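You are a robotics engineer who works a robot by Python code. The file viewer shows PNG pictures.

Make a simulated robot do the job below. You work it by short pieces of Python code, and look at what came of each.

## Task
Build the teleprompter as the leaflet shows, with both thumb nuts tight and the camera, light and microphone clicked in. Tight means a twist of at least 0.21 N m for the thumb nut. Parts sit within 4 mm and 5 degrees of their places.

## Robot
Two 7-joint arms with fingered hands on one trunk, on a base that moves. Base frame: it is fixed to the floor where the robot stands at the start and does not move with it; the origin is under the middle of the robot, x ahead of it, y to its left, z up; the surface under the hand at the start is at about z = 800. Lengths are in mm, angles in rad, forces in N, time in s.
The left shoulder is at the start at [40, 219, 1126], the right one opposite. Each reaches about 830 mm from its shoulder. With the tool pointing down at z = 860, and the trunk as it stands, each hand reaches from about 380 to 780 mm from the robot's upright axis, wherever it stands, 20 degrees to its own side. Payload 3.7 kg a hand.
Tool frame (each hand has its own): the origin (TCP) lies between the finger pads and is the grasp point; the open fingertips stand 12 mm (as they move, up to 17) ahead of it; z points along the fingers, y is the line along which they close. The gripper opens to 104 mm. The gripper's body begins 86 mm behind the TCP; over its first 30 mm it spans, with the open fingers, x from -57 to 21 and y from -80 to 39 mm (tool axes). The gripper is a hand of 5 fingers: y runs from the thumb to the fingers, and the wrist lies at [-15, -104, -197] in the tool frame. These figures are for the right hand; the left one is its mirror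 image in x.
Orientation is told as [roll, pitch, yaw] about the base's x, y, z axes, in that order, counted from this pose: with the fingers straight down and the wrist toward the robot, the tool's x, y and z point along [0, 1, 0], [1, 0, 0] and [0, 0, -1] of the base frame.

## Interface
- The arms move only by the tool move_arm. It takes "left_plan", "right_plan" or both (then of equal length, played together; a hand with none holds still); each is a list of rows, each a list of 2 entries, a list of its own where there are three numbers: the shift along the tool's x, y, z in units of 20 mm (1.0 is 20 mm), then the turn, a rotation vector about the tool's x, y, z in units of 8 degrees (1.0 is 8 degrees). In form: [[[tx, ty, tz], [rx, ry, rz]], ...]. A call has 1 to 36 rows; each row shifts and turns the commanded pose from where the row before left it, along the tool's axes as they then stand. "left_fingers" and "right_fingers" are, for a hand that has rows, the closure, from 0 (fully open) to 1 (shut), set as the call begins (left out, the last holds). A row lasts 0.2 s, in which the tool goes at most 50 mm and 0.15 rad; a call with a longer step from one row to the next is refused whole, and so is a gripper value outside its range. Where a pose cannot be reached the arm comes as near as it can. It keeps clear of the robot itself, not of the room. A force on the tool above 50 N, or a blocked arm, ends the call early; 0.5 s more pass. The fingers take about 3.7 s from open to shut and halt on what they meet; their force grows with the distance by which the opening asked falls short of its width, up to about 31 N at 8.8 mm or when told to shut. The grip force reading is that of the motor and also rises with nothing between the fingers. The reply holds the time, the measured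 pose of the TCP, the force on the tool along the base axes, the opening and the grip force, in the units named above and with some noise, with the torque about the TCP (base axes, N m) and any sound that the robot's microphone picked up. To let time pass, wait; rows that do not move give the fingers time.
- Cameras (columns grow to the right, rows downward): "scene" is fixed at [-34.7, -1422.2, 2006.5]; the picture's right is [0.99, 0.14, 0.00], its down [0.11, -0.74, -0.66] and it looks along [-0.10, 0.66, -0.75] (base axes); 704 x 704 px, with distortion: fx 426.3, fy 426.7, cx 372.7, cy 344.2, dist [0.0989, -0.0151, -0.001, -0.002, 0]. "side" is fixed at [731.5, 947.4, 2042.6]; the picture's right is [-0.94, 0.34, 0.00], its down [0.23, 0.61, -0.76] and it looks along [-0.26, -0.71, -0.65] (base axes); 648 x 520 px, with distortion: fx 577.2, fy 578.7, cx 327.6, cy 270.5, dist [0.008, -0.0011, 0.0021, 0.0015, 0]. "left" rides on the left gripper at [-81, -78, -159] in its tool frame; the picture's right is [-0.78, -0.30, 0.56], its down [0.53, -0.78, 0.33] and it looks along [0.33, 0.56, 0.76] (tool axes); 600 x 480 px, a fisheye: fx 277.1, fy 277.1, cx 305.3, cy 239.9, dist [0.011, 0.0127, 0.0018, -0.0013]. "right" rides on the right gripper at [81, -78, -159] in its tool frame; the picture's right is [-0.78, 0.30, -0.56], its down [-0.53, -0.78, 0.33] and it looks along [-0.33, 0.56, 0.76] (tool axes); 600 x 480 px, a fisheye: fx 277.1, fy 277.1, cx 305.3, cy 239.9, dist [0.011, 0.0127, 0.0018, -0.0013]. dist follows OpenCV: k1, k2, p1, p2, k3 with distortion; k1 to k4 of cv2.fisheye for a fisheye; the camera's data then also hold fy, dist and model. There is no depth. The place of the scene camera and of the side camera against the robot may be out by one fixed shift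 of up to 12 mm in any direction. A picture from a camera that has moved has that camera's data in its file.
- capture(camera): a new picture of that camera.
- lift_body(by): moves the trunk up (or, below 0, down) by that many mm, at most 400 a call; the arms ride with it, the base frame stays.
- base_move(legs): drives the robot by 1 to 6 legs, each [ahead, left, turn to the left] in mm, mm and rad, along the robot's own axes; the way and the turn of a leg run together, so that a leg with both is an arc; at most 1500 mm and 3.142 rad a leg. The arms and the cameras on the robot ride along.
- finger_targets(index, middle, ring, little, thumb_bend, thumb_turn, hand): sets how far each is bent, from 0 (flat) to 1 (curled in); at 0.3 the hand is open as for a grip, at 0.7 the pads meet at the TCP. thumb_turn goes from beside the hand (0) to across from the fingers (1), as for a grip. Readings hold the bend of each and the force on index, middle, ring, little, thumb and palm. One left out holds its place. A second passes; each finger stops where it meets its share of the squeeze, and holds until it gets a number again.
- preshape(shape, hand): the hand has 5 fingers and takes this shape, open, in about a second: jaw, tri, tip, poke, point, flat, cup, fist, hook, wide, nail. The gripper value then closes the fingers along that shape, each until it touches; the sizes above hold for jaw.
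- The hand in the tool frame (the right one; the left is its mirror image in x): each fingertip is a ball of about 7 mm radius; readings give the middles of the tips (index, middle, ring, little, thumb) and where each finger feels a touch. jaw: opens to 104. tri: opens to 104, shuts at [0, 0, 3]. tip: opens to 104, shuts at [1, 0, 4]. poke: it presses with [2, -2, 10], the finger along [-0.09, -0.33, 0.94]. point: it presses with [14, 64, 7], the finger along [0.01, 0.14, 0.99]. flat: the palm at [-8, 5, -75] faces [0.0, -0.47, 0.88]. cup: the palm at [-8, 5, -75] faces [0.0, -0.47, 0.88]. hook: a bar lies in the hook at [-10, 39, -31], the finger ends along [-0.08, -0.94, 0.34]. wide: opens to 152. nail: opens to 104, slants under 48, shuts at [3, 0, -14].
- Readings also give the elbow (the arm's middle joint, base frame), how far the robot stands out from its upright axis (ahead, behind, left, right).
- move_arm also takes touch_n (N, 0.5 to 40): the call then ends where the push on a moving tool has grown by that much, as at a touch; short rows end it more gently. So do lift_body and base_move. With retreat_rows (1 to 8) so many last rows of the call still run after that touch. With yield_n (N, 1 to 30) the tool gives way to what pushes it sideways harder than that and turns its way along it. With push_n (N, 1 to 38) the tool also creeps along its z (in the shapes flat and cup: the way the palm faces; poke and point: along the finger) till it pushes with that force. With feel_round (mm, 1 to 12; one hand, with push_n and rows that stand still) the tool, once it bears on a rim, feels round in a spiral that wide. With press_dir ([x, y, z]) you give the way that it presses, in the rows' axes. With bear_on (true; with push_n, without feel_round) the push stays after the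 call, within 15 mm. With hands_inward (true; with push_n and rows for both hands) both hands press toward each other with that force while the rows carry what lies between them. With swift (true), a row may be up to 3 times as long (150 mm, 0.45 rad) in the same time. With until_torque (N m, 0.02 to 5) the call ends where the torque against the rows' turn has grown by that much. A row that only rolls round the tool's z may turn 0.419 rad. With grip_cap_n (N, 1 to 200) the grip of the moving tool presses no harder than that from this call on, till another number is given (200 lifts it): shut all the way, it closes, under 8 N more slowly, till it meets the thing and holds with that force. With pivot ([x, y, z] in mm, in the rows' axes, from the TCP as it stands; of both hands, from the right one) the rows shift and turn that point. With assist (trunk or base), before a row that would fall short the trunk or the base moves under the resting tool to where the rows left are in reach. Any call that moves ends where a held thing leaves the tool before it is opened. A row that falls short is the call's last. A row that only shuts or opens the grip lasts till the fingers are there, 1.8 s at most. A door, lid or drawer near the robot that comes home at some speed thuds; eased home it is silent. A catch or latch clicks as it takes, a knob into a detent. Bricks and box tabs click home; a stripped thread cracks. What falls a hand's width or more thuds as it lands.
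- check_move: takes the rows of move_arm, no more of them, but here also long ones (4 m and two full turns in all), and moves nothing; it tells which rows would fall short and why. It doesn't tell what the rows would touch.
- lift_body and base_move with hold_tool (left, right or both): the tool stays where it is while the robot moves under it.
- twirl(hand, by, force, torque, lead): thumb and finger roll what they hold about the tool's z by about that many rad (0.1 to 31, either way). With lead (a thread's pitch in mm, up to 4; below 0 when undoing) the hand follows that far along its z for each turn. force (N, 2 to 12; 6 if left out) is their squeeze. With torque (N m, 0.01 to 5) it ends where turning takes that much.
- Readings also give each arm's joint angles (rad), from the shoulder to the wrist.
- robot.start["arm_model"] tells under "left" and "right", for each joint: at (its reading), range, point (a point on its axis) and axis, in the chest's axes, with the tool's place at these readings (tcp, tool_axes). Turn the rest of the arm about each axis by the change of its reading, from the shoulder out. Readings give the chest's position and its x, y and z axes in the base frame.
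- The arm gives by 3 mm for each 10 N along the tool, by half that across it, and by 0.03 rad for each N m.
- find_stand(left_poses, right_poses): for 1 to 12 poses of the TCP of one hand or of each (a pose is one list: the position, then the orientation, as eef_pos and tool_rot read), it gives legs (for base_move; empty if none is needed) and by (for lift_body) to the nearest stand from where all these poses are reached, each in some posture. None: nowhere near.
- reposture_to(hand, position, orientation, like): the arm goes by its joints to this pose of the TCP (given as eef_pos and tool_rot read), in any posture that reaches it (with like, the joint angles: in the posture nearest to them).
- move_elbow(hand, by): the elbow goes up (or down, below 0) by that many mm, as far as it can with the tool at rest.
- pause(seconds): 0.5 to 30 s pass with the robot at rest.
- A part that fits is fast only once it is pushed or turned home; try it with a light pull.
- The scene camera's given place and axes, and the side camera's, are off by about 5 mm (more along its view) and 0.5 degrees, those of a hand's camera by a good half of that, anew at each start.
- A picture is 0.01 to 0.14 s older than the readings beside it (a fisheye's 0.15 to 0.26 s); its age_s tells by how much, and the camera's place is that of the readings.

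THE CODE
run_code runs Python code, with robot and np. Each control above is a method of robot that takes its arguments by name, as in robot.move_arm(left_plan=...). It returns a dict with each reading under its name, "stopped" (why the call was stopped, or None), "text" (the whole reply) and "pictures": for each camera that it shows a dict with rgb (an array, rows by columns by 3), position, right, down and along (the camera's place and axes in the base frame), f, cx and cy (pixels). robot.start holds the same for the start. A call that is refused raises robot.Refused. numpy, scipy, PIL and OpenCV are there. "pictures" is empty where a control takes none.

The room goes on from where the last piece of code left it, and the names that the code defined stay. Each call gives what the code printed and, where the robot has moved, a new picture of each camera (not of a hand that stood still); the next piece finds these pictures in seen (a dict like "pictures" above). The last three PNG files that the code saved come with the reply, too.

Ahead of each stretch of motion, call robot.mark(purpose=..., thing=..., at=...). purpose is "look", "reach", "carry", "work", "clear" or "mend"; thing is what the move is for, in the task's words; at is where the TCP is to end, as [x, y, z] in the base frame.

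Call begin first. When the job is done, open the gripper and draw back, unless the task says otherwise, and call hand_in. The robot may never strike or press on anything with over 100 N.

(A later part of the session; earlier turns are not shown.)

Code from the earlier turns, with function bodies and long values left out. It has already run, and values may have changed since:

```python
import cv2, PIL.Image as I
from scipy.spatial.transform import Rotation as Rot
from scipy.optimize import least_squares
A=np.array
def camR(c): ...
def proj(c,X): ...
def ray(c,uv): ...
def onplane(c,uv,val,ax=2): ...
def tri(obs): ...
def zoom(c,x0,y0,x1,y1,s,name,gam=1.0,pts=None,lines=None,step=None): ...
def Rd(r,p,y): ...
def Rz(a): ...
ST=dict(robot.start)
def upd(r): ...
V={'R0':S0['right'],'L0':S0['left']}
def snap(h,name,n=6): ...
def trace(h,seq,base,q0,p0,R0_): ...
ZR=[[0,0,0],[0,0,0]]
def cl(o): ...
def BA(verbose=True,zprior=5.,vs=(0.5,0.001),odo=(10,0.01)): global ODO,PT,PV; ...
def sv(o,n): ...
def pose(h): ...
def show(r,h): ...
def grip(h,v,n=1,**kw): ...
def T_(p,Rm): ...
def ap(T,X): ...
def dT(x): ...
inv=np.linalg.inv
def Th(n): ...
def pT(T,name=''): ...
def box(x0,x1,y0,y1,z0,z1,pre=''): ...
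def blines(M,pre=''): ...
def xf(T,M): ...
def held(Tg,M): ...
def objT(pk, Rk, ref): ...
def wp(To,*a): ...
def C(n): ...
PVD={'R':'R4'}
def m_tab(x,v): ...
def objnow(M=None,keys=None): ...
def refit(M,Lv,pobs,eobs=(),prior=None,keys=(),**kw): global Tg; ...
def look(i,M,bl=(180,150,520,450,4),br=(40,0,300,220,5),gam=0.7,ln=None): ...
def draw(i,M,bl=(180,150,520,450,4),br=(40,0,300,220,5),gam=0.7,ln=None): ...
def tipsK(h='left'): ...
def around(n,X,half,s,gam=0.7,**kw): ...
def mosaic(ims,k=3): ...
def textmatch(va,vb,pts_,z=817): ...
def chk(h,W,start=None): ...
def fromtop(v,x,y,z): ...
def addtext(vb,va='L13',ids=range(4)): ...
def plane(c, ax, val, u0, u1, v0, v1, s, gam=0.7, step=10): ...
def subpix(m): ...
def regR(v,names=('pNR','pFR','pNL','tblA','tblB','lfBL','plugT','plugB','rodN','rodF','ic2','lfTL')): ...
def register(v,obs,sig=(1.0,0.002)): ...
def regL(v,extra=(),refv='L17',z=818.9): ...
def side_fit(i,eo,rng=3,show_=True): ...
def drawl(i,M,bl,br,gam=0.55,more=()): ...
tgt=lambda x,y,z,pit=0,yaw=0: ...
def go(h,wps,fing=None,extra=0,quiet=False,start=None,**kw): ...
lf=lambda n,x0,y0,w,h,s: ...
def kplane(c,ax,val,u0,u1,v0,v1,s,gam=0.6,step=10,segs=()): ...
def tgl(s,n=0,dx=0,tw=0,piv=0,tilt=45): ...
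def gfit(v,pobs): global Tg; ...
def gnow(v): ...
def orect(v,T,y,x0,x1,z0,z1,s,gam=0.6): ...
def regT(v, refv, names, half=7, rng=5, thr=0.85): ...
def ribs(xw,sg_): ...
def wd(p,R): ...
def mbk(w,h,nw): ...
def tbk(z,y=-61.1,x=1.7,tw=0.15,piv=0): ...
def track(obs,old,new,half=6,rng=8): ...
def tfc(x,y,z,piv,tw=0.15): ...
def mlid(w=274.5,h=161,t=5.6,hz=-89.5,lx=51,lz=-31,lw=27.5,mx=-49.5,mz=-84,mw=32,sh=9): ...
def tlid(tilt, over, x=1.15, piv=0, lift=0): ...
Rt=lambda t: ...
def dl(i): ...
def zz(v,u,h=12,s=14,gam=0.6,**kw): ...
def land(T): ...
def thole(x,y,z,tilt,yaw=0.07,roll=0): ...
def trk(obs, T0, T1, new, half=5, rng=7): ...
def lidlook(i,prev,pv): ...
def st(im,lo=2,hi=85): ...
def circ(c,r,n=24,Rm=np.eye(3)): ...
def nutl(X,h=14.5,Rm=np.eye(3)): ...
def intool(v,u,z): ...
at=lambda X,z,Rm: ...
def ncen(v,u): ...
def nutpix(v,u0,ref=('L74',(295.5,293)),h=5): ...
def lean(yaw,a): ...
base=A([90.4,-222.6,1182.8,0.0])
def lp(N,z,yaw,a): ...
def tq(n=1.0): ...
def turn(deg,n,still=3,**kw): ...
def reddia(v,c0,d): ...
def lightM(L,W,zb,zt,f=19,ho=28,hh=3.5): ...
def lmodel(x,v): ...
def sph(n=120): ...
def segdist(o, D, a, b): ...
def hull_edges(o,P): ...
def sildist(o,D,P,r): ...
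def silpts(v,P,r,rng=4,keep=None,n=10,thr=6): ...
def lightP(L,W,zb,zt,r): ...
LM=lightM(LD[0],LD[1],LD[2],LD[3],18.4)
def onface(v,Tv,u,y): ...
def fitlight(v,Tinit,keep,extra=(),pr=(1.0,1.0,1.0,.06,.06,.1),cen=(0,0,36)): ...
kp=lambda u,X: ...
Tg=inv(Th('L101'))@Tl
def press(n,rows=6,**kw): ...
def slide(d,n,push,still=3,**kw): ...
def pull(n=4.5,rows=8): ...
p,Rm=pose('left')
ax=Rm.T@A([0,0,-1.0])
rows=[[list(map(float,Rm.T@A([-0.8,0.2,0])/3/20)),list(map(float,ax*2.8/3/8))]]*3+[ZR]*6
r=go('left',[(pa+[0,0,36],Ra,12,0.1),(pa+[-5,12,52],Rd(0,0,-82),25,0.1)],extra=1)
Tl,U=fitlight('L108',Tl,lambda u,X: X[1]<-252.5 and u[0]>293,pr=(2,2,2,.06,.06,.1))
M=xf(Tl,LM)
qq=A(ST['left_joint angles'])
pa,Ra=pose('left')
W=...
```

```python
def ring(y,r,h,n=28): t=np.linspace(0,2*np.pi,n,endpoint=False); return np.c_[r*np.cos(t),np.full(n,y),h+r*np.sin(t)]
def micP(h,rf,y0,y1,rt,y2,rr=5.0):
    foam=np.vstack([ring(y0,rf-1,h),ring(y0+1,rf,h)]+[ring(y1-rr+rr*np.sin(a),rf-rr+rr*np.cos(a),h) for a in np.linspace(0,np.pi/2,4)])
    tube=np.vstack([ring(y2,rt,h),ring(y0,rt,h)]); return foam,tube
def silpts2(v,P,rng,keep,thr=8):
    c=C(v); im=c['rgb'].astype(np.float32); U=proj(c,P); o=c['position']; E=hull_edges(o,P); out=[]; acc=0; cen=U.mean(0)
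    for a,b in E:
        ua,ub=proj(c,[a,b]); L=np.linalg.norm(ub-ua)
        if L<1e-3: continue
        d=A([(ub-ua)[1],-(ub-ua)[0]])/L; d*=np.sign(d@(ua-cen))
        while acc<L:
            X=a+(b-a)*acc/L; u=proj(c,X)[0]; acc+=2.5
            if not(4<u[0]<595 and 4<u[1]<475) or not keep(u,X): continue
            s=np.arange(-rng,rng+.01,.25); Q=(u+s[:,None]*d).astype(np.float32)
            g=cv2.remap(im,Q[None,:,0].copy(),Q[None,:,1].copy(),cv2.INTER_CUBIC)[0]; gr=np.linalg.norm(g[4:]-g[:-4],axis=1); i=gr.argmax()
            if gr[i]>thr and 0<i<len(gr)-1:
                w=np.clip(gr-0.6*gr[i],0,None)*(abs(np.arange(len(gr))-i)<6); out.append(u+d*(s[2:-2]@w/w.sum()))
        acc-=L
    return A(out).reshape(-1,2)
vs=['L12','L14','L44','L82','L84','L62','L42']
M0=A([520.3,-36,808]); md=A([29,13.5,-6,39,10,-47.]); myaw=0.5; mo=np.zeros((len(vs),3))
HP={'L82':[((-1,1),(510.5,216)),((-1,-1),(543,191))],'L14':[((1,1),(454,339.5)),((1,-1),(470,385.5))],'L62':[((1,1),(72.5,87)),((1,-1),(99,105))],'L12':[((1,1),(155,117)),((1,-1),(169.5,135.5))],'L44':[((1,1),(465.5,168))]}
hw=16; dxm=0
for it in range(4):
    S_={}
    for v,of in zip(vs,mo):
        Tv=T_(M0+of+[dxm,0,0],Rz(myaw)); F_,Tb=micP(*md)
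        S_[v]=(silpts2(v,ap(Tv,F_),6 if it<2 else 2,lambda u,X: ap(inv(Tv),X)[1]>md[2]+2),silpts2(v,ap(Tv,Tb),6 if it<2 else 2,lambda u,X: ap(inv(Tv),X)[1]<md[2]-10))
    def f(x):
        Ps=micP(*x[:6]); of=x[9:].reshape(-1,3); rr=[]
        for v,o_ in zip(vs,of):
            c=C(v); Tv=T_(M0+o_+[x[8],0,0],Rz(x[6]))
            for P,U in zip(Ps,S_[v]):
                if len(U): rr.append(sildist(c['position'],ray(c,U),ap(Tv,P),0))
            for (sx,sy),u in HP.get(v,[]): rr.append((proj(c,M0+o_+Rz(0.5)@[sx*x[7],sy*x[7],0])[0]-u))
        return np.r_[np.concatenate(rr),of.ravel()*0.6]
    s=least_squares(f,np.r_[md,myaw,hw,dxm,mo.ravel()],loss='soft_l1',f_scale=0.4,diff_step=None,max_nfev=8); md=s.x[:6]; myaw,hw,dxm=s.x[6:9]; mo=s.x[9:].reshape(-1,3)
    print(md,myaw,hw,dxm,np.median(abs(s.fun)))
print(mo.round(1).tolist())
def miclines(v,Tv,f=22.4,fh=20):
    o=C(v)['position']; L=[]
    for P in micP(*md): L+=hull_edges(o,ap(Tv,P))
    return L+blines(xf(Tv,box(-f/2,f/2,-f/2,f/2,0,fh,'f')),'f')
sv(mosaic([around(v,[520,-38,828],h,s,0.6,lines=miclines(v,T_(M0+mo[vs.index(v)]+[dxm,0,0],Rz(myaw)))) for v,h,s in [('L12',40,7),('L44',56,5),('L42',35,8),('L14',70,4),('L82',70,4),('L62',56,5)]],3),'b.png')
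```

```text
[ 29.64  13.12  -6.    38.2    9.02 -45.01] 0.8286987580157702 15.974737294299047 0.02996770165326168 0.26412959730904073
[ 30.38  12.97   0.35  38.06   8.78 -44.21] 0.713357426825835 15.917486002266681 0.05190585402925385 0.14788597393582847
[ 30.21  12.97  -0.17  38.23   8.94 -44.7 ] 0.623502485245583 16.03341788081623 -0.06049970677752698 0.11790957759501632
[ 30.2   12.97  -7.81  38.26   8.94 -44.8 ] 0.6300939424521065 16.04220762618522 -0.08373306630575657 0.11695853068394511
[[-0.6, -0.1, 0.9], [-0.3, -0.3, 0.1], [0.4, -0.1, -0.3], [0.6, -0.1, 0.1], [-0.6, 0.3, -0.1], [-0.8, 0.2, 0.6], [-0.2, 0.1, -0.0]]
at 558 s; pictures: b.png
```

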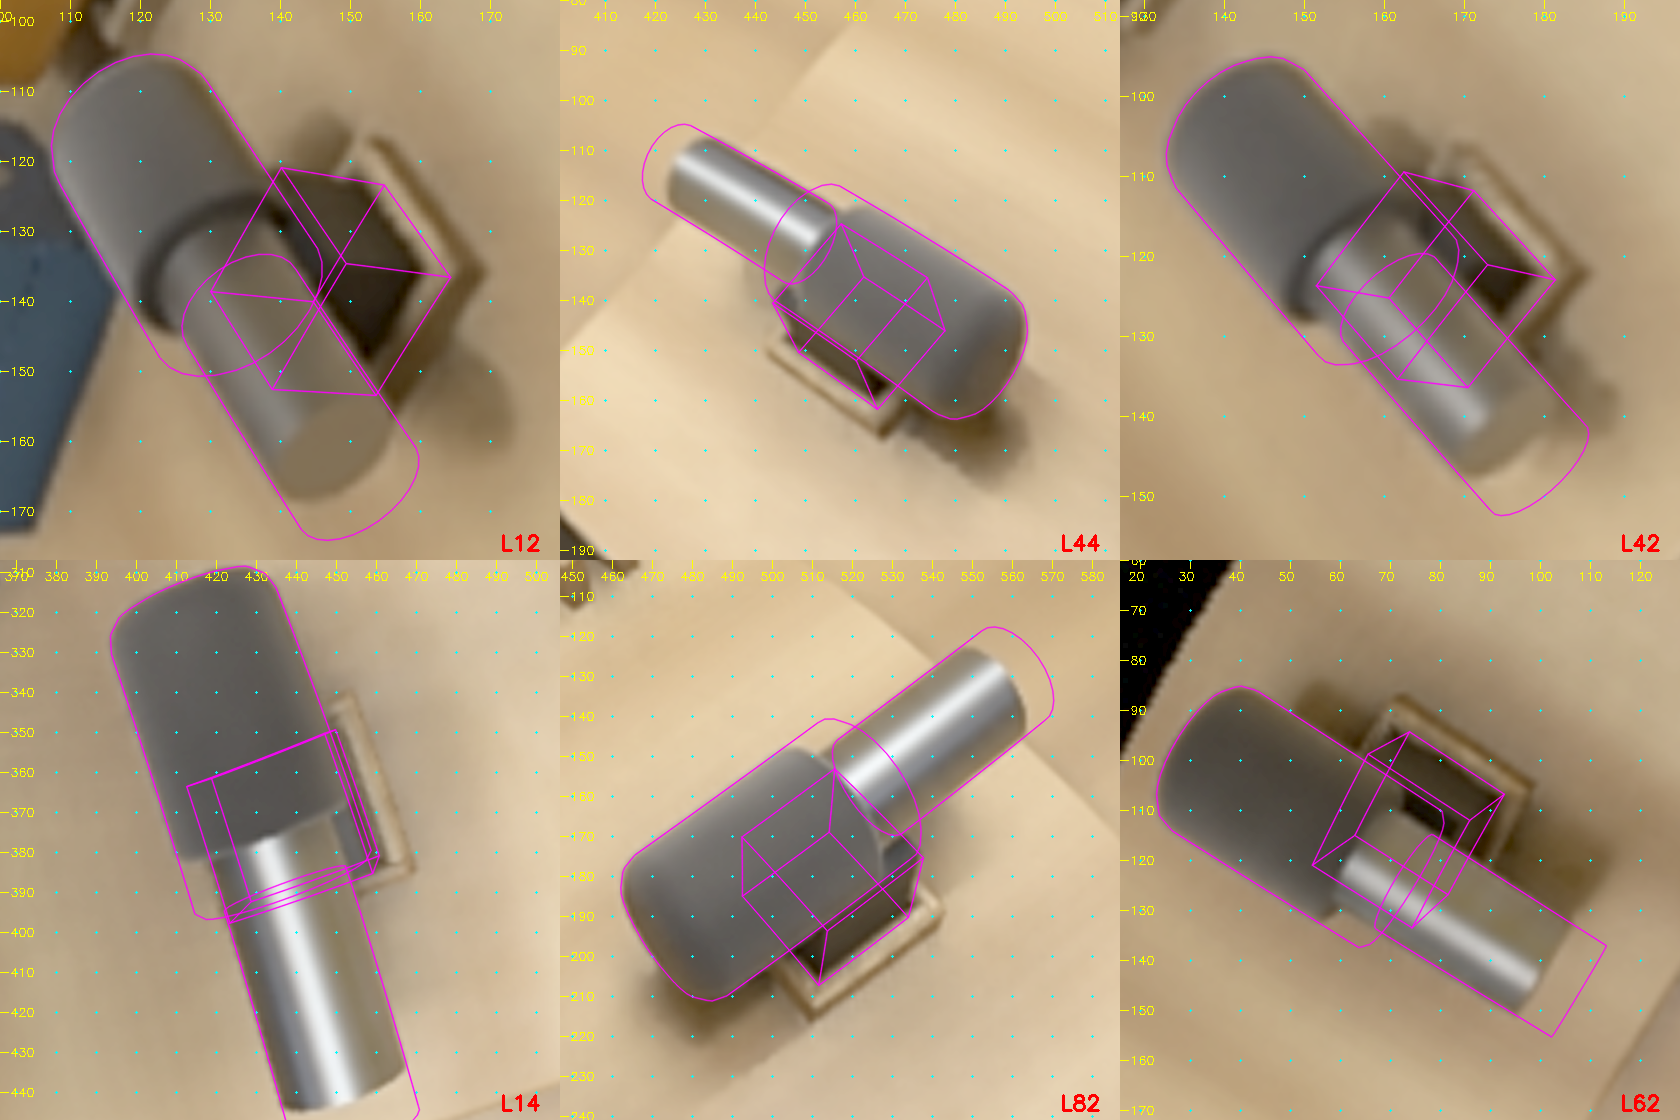

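```python
md=A([30.2,12.97,0.0,38.2,8.95,-38.2])
robot.mark(purpose="reach",thing="microphone",at=[520,-31,841])
r=upd(robot.preshape(shape='tip',hand='left'))
RM_=Rd(0,0,-179.4)
r=go('left',[([570,-165,1045],Rd(0,0,-112),40,0.14),([538,-80,965],Rd(0,0,-150),40,0.14),([520.2,-31.3,880],RM_,30,0.14)],fing=cl(46),extra=3)
snap('left','L109'); print(ST['left_fingertips'],ST['left_joint angles'],V['L109']['pose'][0])
TM0=T_(M0,Rz(0.6))
sv(around('L109',[520,-36,835],70,6,0.6,lines=miclines('L109',TM0,22,21)),'a.png')
```

```text
t 562.3 stop None | pos [517.7 -29.5 882.1] rpy [   0.23   -0.17 -179.11] F [ 0.35  0.09 -0.38] T [ 0.   -0.01  0.  ] open 44.7 grip 0.1 ff [0. 0. 0. 0. 0. 0.]
[[-0.5, 29.4, 3.5], [8.2, -4.0, -47.2], [24.9, -7.8, -54.9], [35.9, -7.9, -60.3], [-0.5, -30.1, 3.1]] [1.595, 0.506, -1.976, 1.314, -0.995, 1.672, 0.726] [517.45 -30.3  882.31]
at 562 s; pictures: scene, left, side, a.png
```

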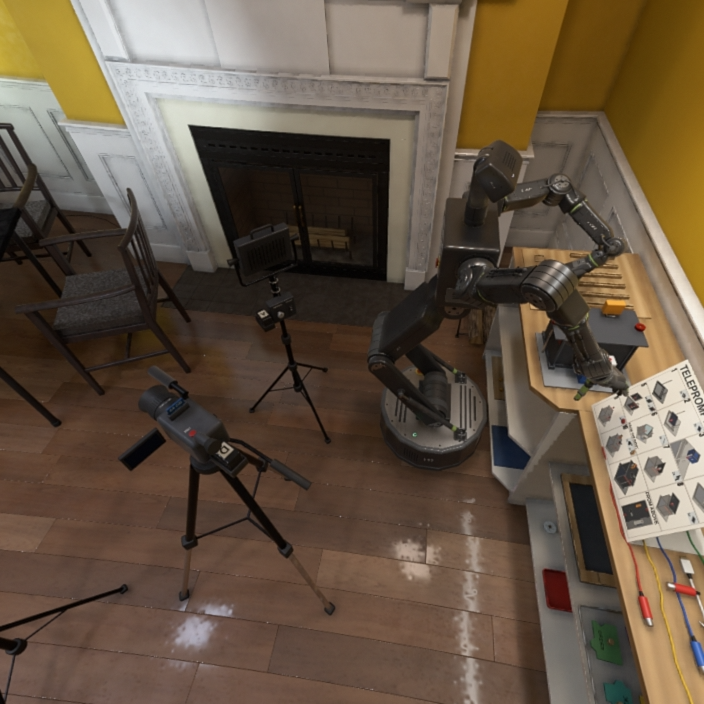

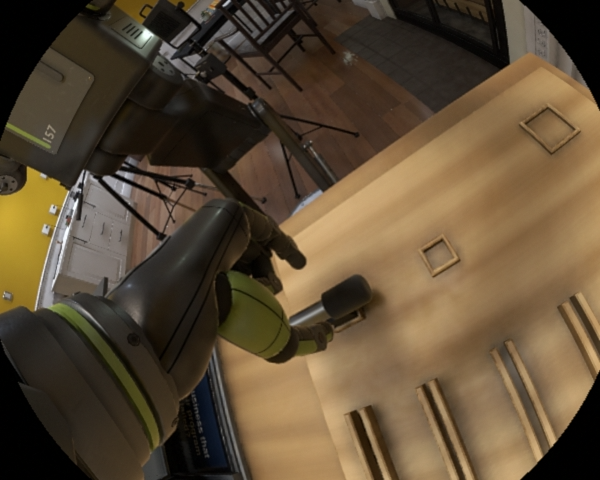

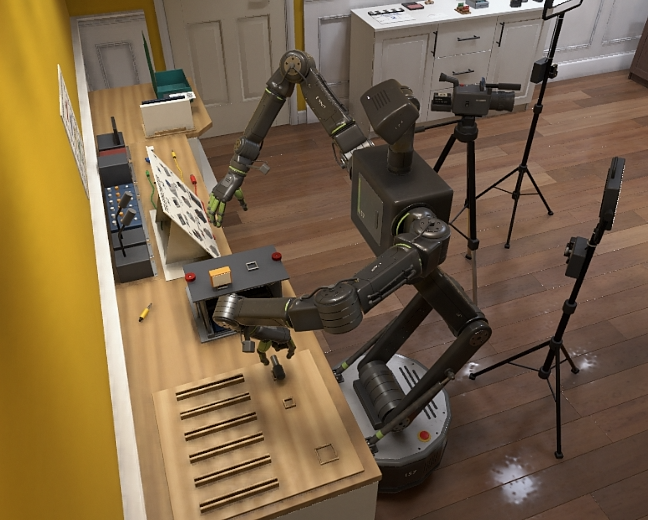

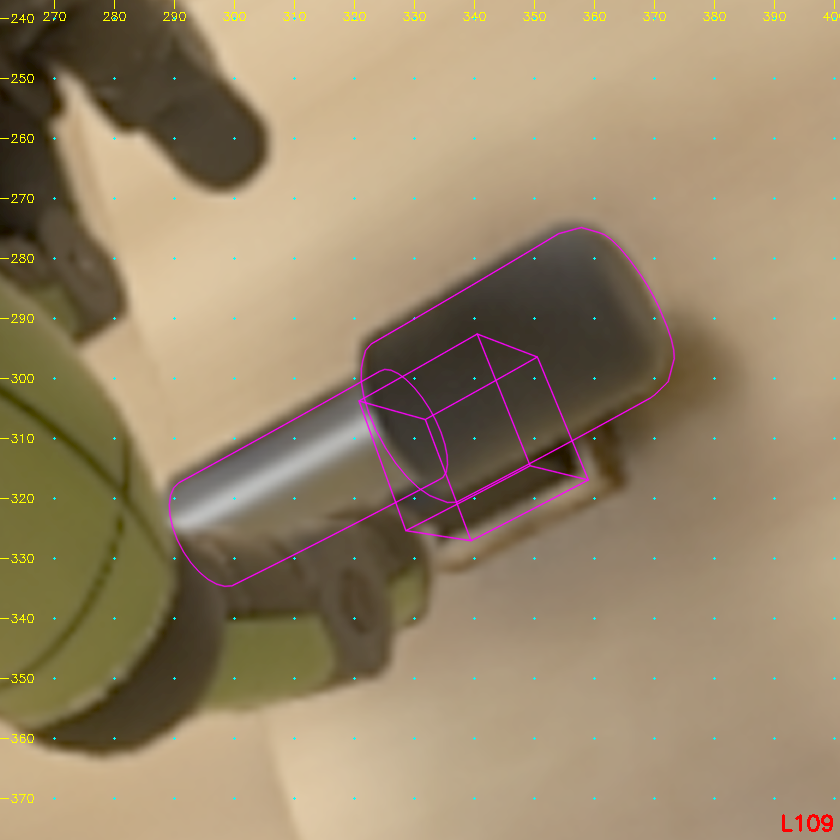

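```python
r=go('left',[([519.9,-30.9,841.4],RM_,12,0.14)],fing=cl(40),extra=3,start='L109')
snap('left','L110')
def fitmic(views,Tinit,pr=(1.5,1.5,1.0,.06,.06,.1),rng0=5,extra=(),verbose=True):
    x=np.zeros(6); Tc=T_(A([0,5,30.]),np.eye(3)); G=lambda x: Tinit@Tc@dT(x)@inv(Tc); Ps=micP(*md)
    for it in range(4):
        Tv=G(x); Ti=inv(Tv); S_=[]
        for v,kp_ in views:
            c=C(v)
            for P,kk in zip(Ps,(lambda u,X: ap(Ti,X)[1]>1.5 and kp_(u),lambda u,X: ap(Ti,X)[1]<-9 and kp_(u))):
                U=silpts2(v,ap(Tv,P),rng0 if it==0 else 2,kk)
                if len(U): S_.append((c['position'],ray(c,U),P))
        f=lambda x: np.r_[np.concatenate([sildist(o,D,ap(G(x),P),0) for o,D,P in S_])*0.8,np.concatenate([(proj(C(w),ap(G(x),A(P,float)))[0]-u)*0.7 for w,P,u in extra]) if extra else [],x/A(pr)*0.3]
        s=least_squares(f,x,loss='soft_l1',f_scale=0.3,x_scale='jac',max_nfev=10); x=s.x
    if verbose: print('n',[len(a[1]) for a in S_],'med',np.median(abs(s.fun)).round(2),'dx',x[:3],np.degrees(x[3:]),'sd',(0.3*np.sqrt(np.diag(inv(s.jac.T@s.jac)))*[1,1,1,57,57,57]).round(2))
    return G(x)
km=lambda u: u[0]>283 and not(u[0]<333 and u[1]>300)
Tm=fitmic([('L110',km)],TM0,pr=(1.5,1.5,1,.005,.005,.01)); pT(Tm,'mic'); print('pinch in mic frame',ap(inv(Tm)@Th('L110'),A(ST['left_fingertips'])[[0,4]]))
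sv(around('L110',[520,-36,835],70,6,0.6,lines=miclines('L110',Tm,22,21)),'a.png')
```

```text
t 563.8 stop None | pos [520.2 -31.5 840.4] rpy [  -0.4    -0.4  -179.05] F [ 0.31 -0.08  0.04] T [ 0.    0.01 -0.02] open 40.3 grip 0.1 ff [0.1 0.  0.  0.  0.1 0.1]
n [40, 2] med 0.09 dx [-0.62 -0.97  0.71] [ 0.02  0.   -0.28] sd [0.5  0.29 0.88 0.28 0.28 0.36]
mic [519.66 -36.96 808.71] xyz deg [0.02 0.   0.32]
pinch in mic frame [[-27.25   5.18  30.57]
 [ 26.65   5.42  29.99]]
at 564 s; pictures: scene, left, side, a.png
```

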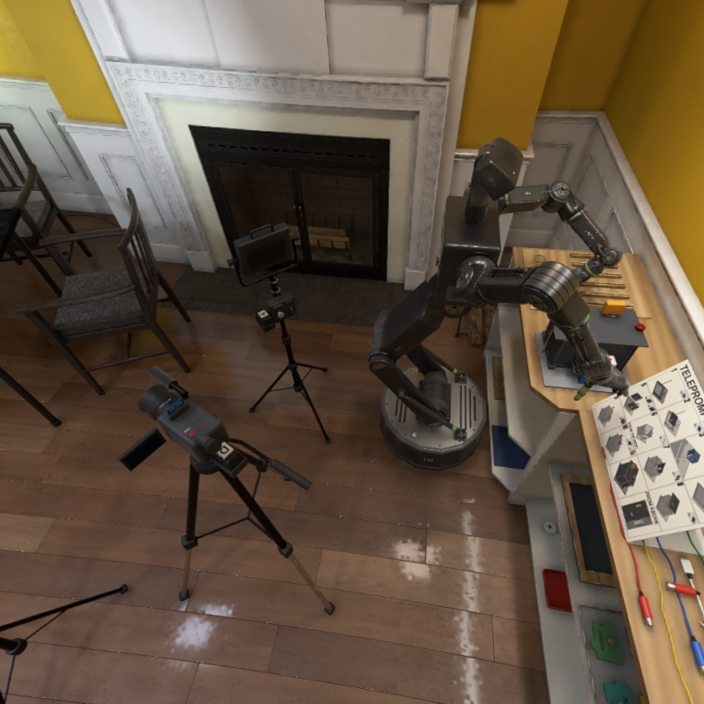

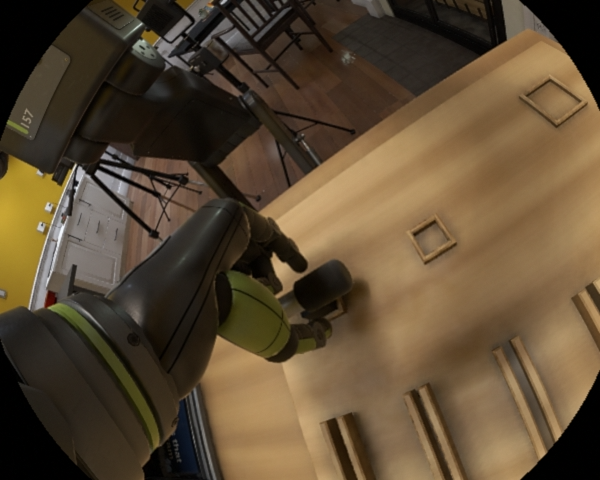

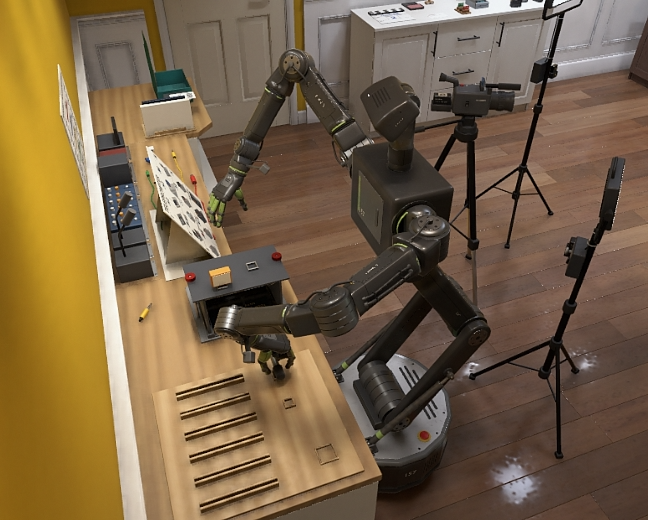

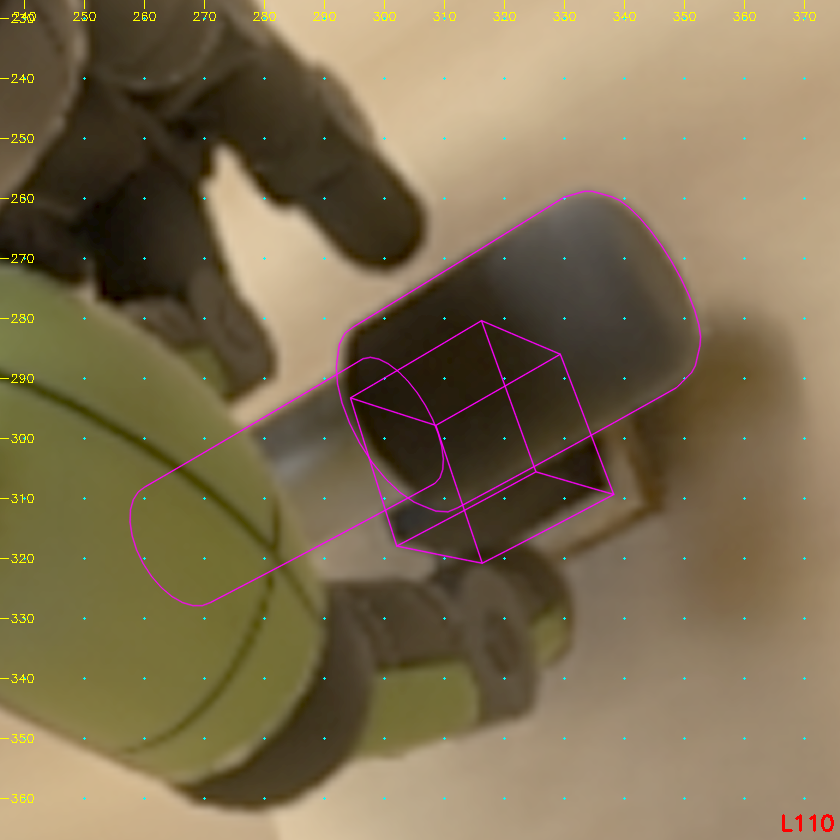

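```python
r=grip('left',1.0,3,grip_cap_n=200)
if r['left_grip_force']<28: r=grip('left',1.0,2)
snap('left','L111'); Tm=fitmic([('L111',km)],Tm); pT(Tm,'mic')
Tg=inv(Th('L111'))@Tm
e=Rot.from_matrix(Tm[:3,:3]).as_euler('xyz',degrees=True)
if abs(e).max()<8 and min(r['left_finger forces'][0],r['left_finger forces'][4])>20:
    robot.mark(purpose="carry",thing="microphone",at=[507,-311,995])
    SM=A([507.2,-316.3]); pa,Ra=V['L111']['pose']
    r=go('left',[(pa+[0,0,12],Ra,6,0.14),(pa+[-2,-8,70],Ra,25,0.14),([510,-140,1020],Ra,45,0.14),([506,-270,1035],Ra,45,0.14),wp(T_([*SM,981],Rz(0.4)),18,0.14)],extra=3,start='L111')
    snap('left','L112'); snap('right','R112'); print(ST['left_joint angles'])
    Tm=fitmic([('L112',km)],Th('L112')@Tg); pT(Tm,'mic')
    sv(np.hstack([around('L112',[507,-316,1000],60,7,0.6,lines=miclines('L112',Tm,22,21)),zoom(C('R112'),110,-20,194,64,10,None,0.6,lines=miclines('R112',Tm,22,21))]),'a.png')
```

```text
t 565.9 stop None | pos [520.3 -31.5 840.3] rpy [  -0.34   -0.34 -179.16] F [ 0.03 -0.03  0.03] T [-0.01  0.03  0.02] open 18.7 grip 31.1 ff [28.7  0.1  0.   0.1 28.3  0. ]
    left_touch: [[-0.1, 11.9, 3.2], -, -, -, [0.2, -13.3, 1.6]]
n [36, 2] med 0.08 dx [-0.7  -0.18  0.69] [ 4.08  0.09 -1.93] sd [0.55 0.3  0.95 2.41 3.17 1.32]
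mic [518.77 -35.   809.12] xyz deg [ 4.1   0.16 -1.6 ]
t 569.6 stop None | pos [ 507.1 -310.7 1010.3] rpy [   4.01   -0.17 -177.33] F [ 0.01 -0.25 -0.35] T [-0.02  0.01 -0.02] open 18.7 grip 31.1 ff [28.7  0.   0.   0.1 28.2  0.1]
    left_touch: [[0.2, 12.2, 3.1], -, -, -, [0.0, -12.9, 1.7]]
[1.682, -0.148, -1.717, 0.867, -0.784, 1.782, 1.073]
n [35, 2] med 0.16 dx [-0.11  0.32  0.12] [ 5.12  1.32 -3.48] sd [0.49 0.48 0.83 3.27 3.46 1.63]
mic [ 506.3  -312.47  978.14] xyz deg [ 4.89  1.33 -3.15]
at 570 s; pictures: scene, left, side, a.png
```

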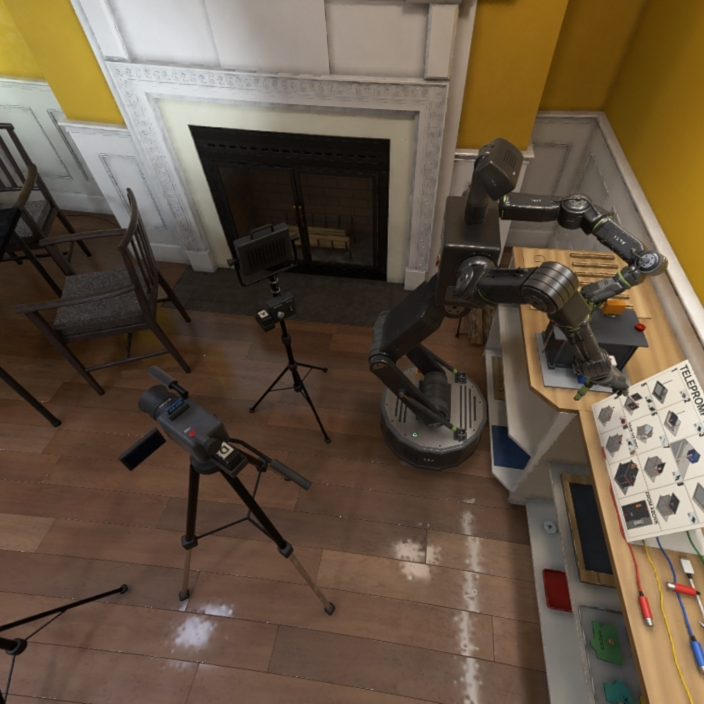

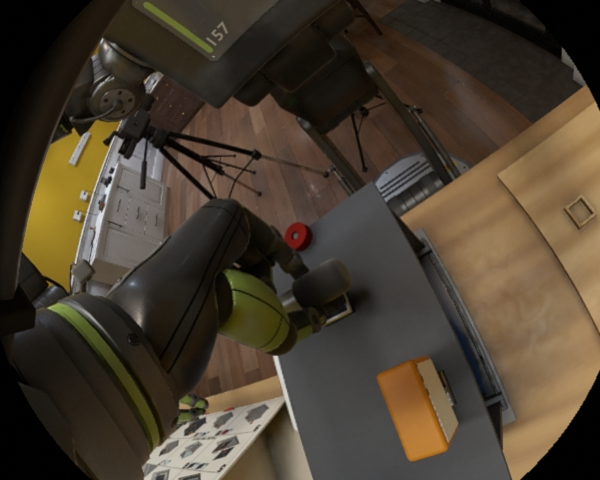

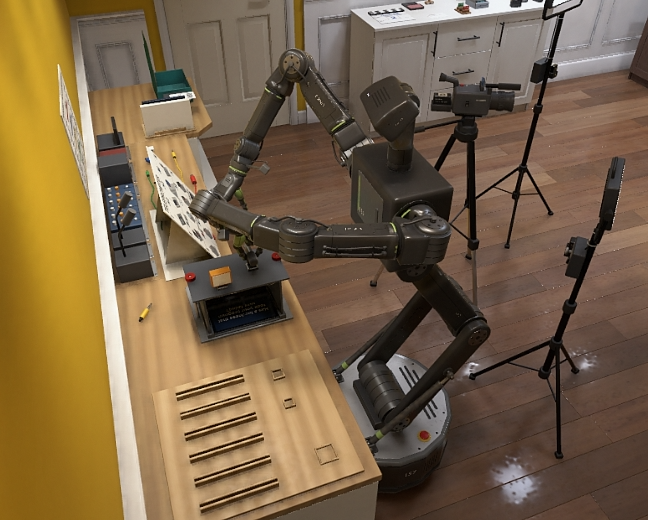

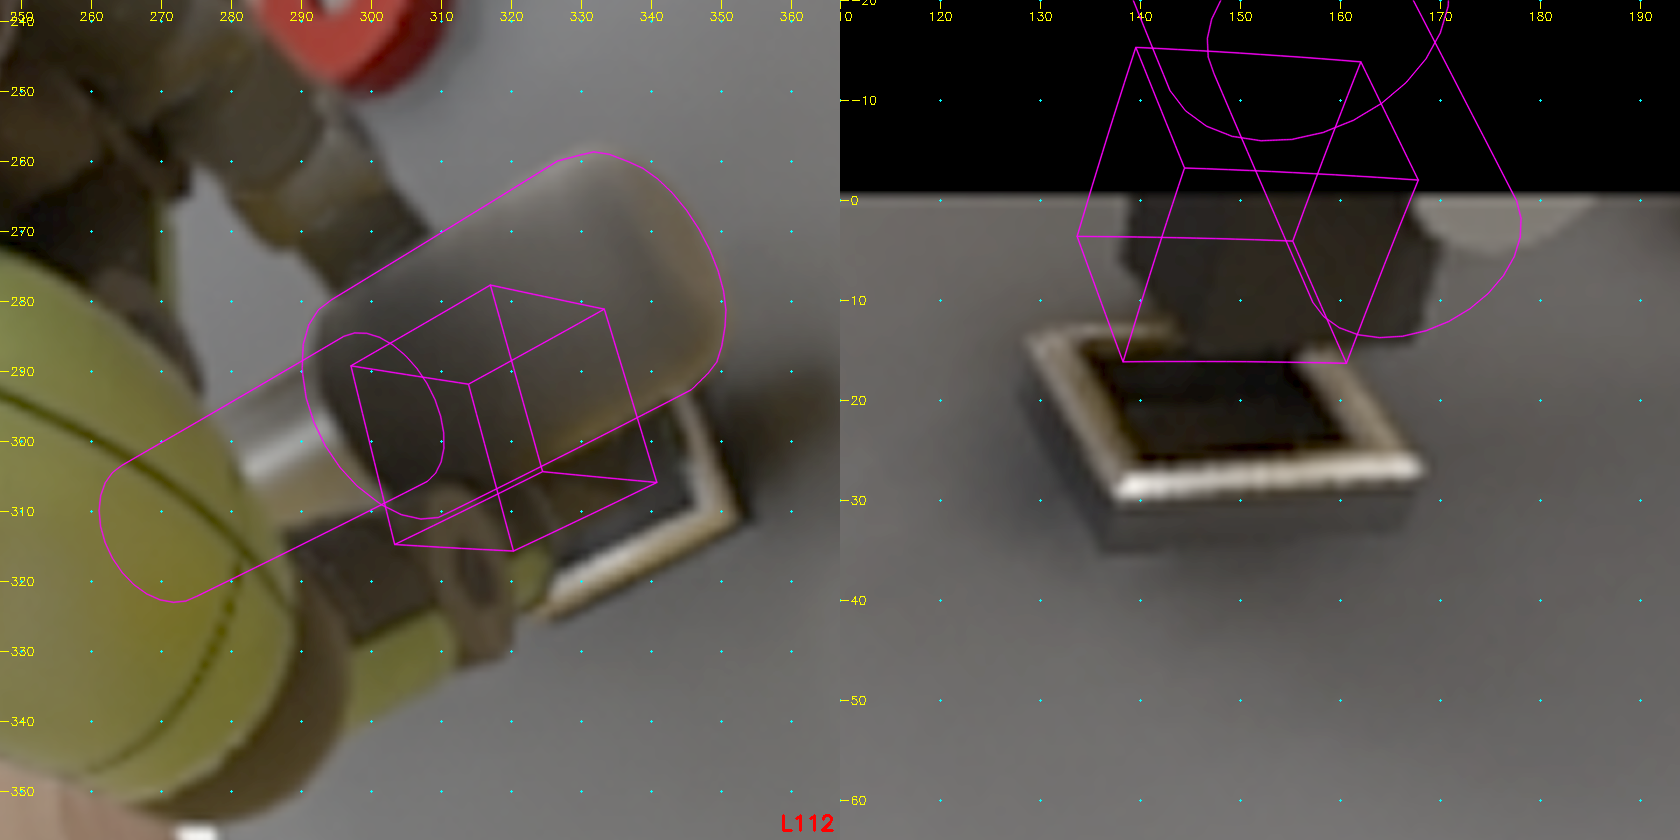

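```python
sv(np.vstack([np.hstack([plane(C(v),2,967.7,482,532,-341,-291,14) for v in ('L112','R112')]),np.hstack([zoom(C('L112'),310,280,360,330,14,None,0.4,step=5),zoom(C('R112'),130,-10,190,50,700/60,None,0.4,step=5)[:700,:700]])]),'a.png')
print(tri([(C('L112'),(295,236)),(C('L108'),(481,163))]), onplane(C('L112'),(295,236),976.5))
```

```text
(array([ 428.52, -328.72,  972.35]), [0.8, 0.8]) [ 432.12 -325.23  976.5 ]
at 570 s; pictures: a.png
```

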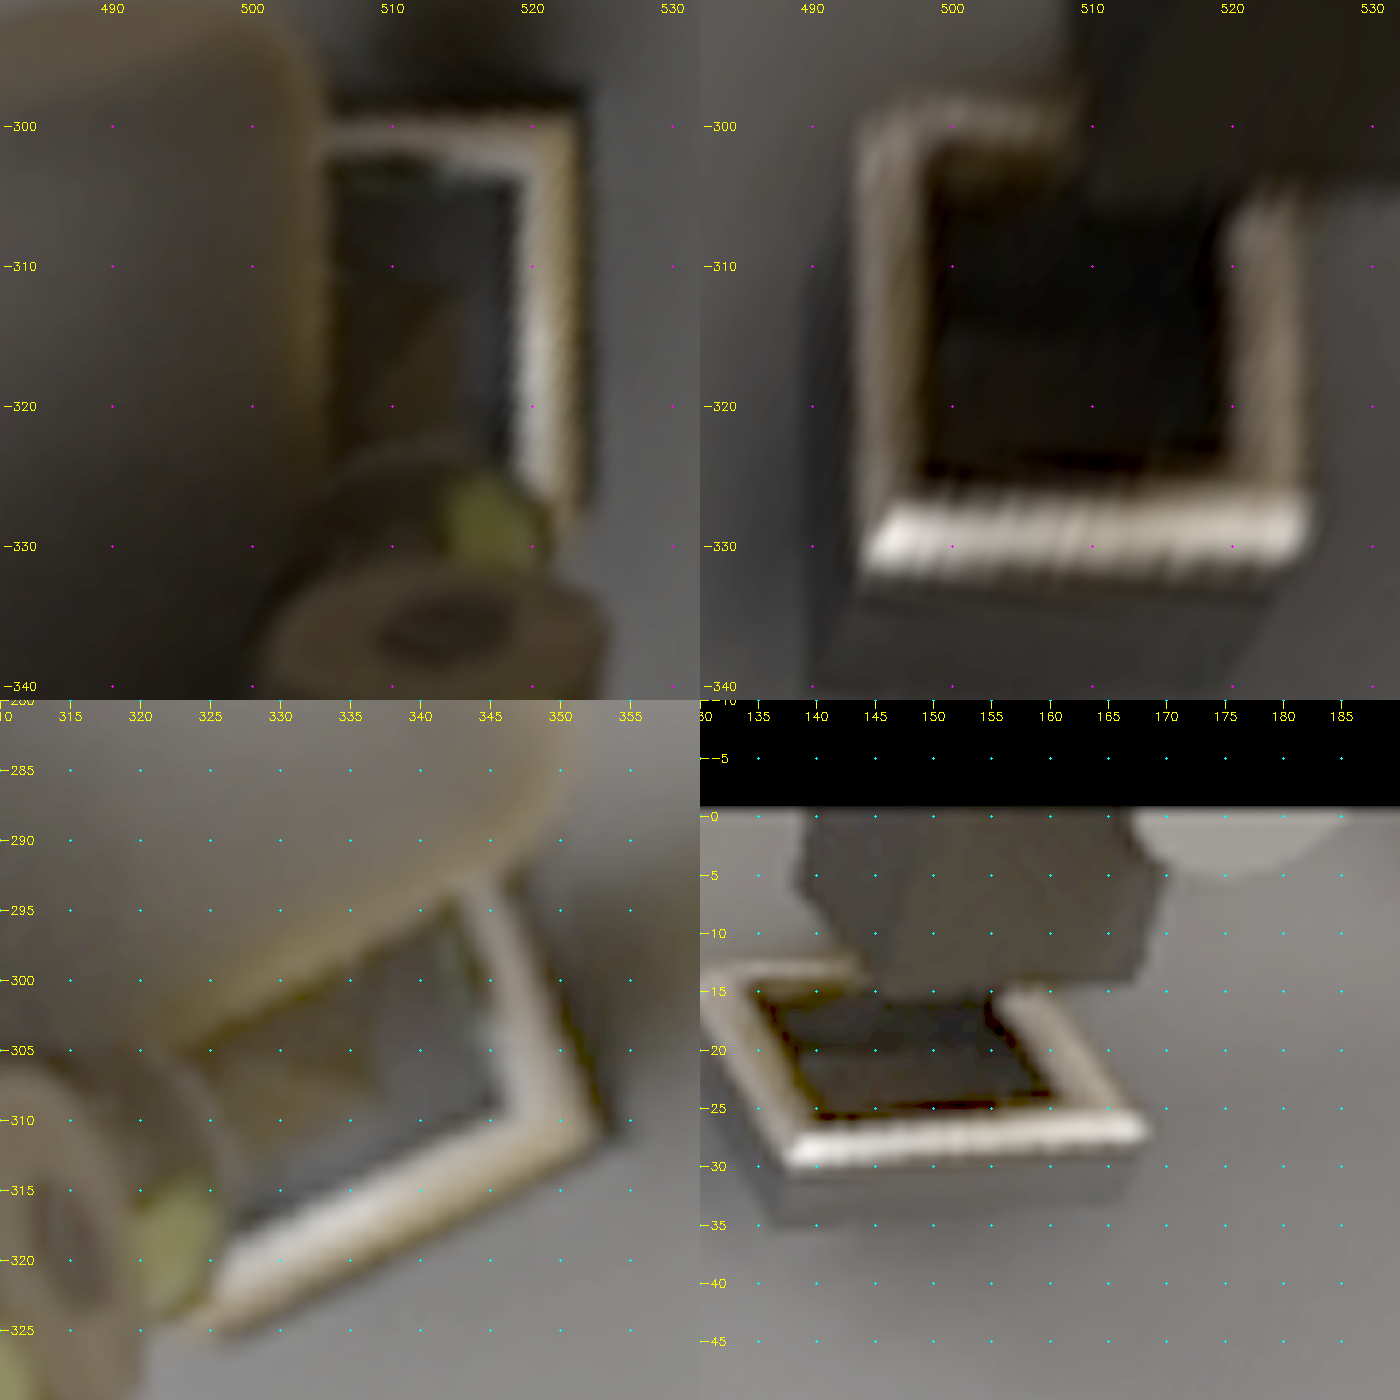

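```python
def shiftview(v,d):
    pv=PV.get(v,PV.get(PVD.get(v[0]),0) if v[0]=='R' else 0)+np.zeros(6); p0_=C(v)['position'].copy()
    PV[v]=pv+np.r_[camR(V[v]).T@A(d,float),0,0,0]; print(C(v)['position']-p0_)
shiftview('R112',[-1.5,-0.1,0])
Tg0=inv(Th('L110'))@T_([519.66,-36.96,808.5],Rz(0.4))
pT(Th('L112')@Tg0,'if unmoved in hand')
ex=[('R112',(-11,11,0),(137.8,5.5)),('R112',(-11,-11,0),(144.7,15.7)),('R112',(11,-11,0),(167.5,14.2)),('L112',(11,11,0),(337.3,308.3))]
kr=lambda u: u[0]>171 and u[1]>0
_old=silpts2
def tailres(T,v,U): c=C(v); return sildist(c['position'],ray(c,A(U,float)),ap(T,micP(*md)[1]),0)
def fit2(Lv,Rv,ex,tail,Tinit):
    Tc=T_(A([0,5,30.]),np.eye(3)); G=lambda x: Tinit@Tc@dT(x)@inv(Tc); x=np.zeros(6); F_=micP(*md)[0]; c=C(Lv)
    for it in range(3):
        Ti=inv(G(x)); U=silpts2(Lv,ap(G(x),F_),3,lambda u,X: ap(Ti,X)[1]>1.5 and km(u)); D=ray(c,U)
        f=lambda x: np.r_[sildist(c['position'],D,ap(G(x),F_),0)*0.3,np.concatenate([(proj(C(w),ap(G(x),A(P,float)))[0]-u)*0.7 for w,P,u in ex]),tailres(G(x),Rv,tail)*0.7,x/A([1,1,1,.06,.06,.06])*0.3]
        s=least_squares(f,x,loss='soft_l1',f_scale=0.4,x_scale='jac',max_nfev=15); x=s.x
    print('dx',x[:3],np.degrees(x[3:]),'res',s.fun[len(D):-6].round(1)); return G(x)
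Tm=fit2('L112','R112',ex,[(169,3.3),(175,5),(182,2.5),(185,0)],Th('L112')@Tg0); pT(Tm,'mic')
sv(np.hstack([around('L112',[507,-316,1000],50,7,0.6,lines=miclines('L112',Tm,22,21)),zoom(C('R112'),120,-20,190,50,10,None,0.6,lines=miclines('R112',Tm,22,21))]),'a.png')
```

```text
[-1.5 -0.1  0. ]
if unmoved in hand [ 508.4  -317.48  977.83] xyz deg [-4.33 -0.14  2.3 ]
dx [0.2  0.27 2.64] [-0.29  0.94 -0.77] res [-0.2  0.1  0.4 -0.5 -0.3  0.1 -0.3  0.3 -0.1 -0.3 -0.1  0.1]
mic [ 508.03 -317.18  980.48] xyz deg [-4.63  0.73  1.46]
at 570 s; pictures: a.png
```

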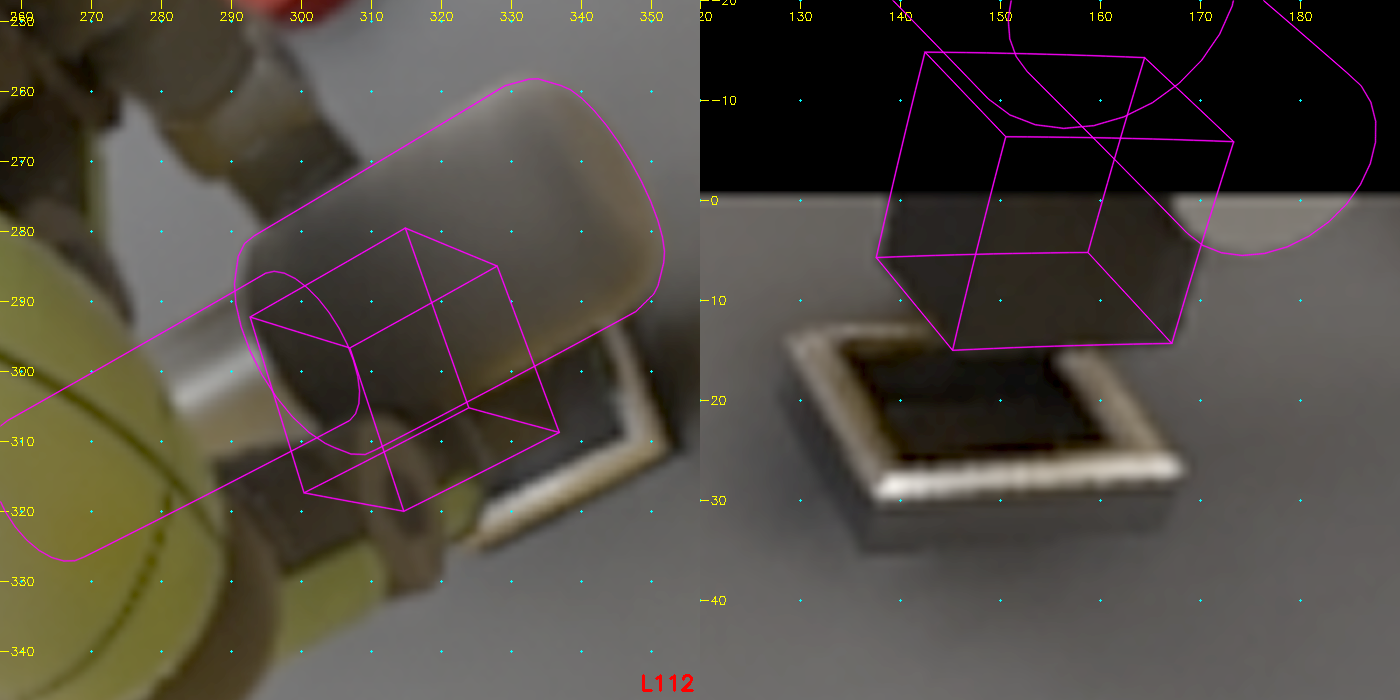

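```python
Tg=inv(Th('L112'))@Tm; SM=A([507.6,-314.8])
r=go('left',[wp(T_([*SM,971.0],Rz(0.4)),4,0.025)],extra=3,start='L112')
snap('left','L113'); snap('right','R113')
Tm=Th('L113')@Tg; pT(Tm,'mic by hand')
def sockl(S,z=967.7,h=13.6): 
    P=[A([S[0],S[1],z])+Rz(0.4)@[a*h,b*h,0] for a,b in ((-1,-1),(1,-1),(1,1),(-1,1))]; return list(zip(P,P[1:]+P[:1]))
# the right hand has not moved: use R112's camera for the new picture
def Rsame(v): c=dict(C('R112')); c['rgb']=V[v]['rgb']; return c
sv(np.vstack([np.hstack([zoom(C('L113'),305,275,365,335,10,None,0.45,step=5,lines=l),zoom(Rsame('R113'),120,-10,180,50,10,None,0.45,step=5,lines=l)]) for l in (None,sockl(SM)+blines(xf(Tm,box(-11,11,-11,11,0,21,'f')),'f'))]),'a.png')
```

```text
t 571.1 stop None | pos [ 506.3 -310.9 1003.2] rpy [  -0.74    0.57 -178.53] F [-0.18  0.05 -0.45] T [0.01 0.03 0.05] open 18.7 grip 30.5 ff [28.7  0.   0.   0.1 28.1  0. ]
    left_touch: [[-0.2, 12.4, 3.4], -, -, -, [-0.1, -13.8, 1.6]]
mic by hand [ 507.61 -315.01  973.43] xyz deg [ 0.1  -0.08  0.39]
at 571 s; pictures: scene, left, side, a.png
```

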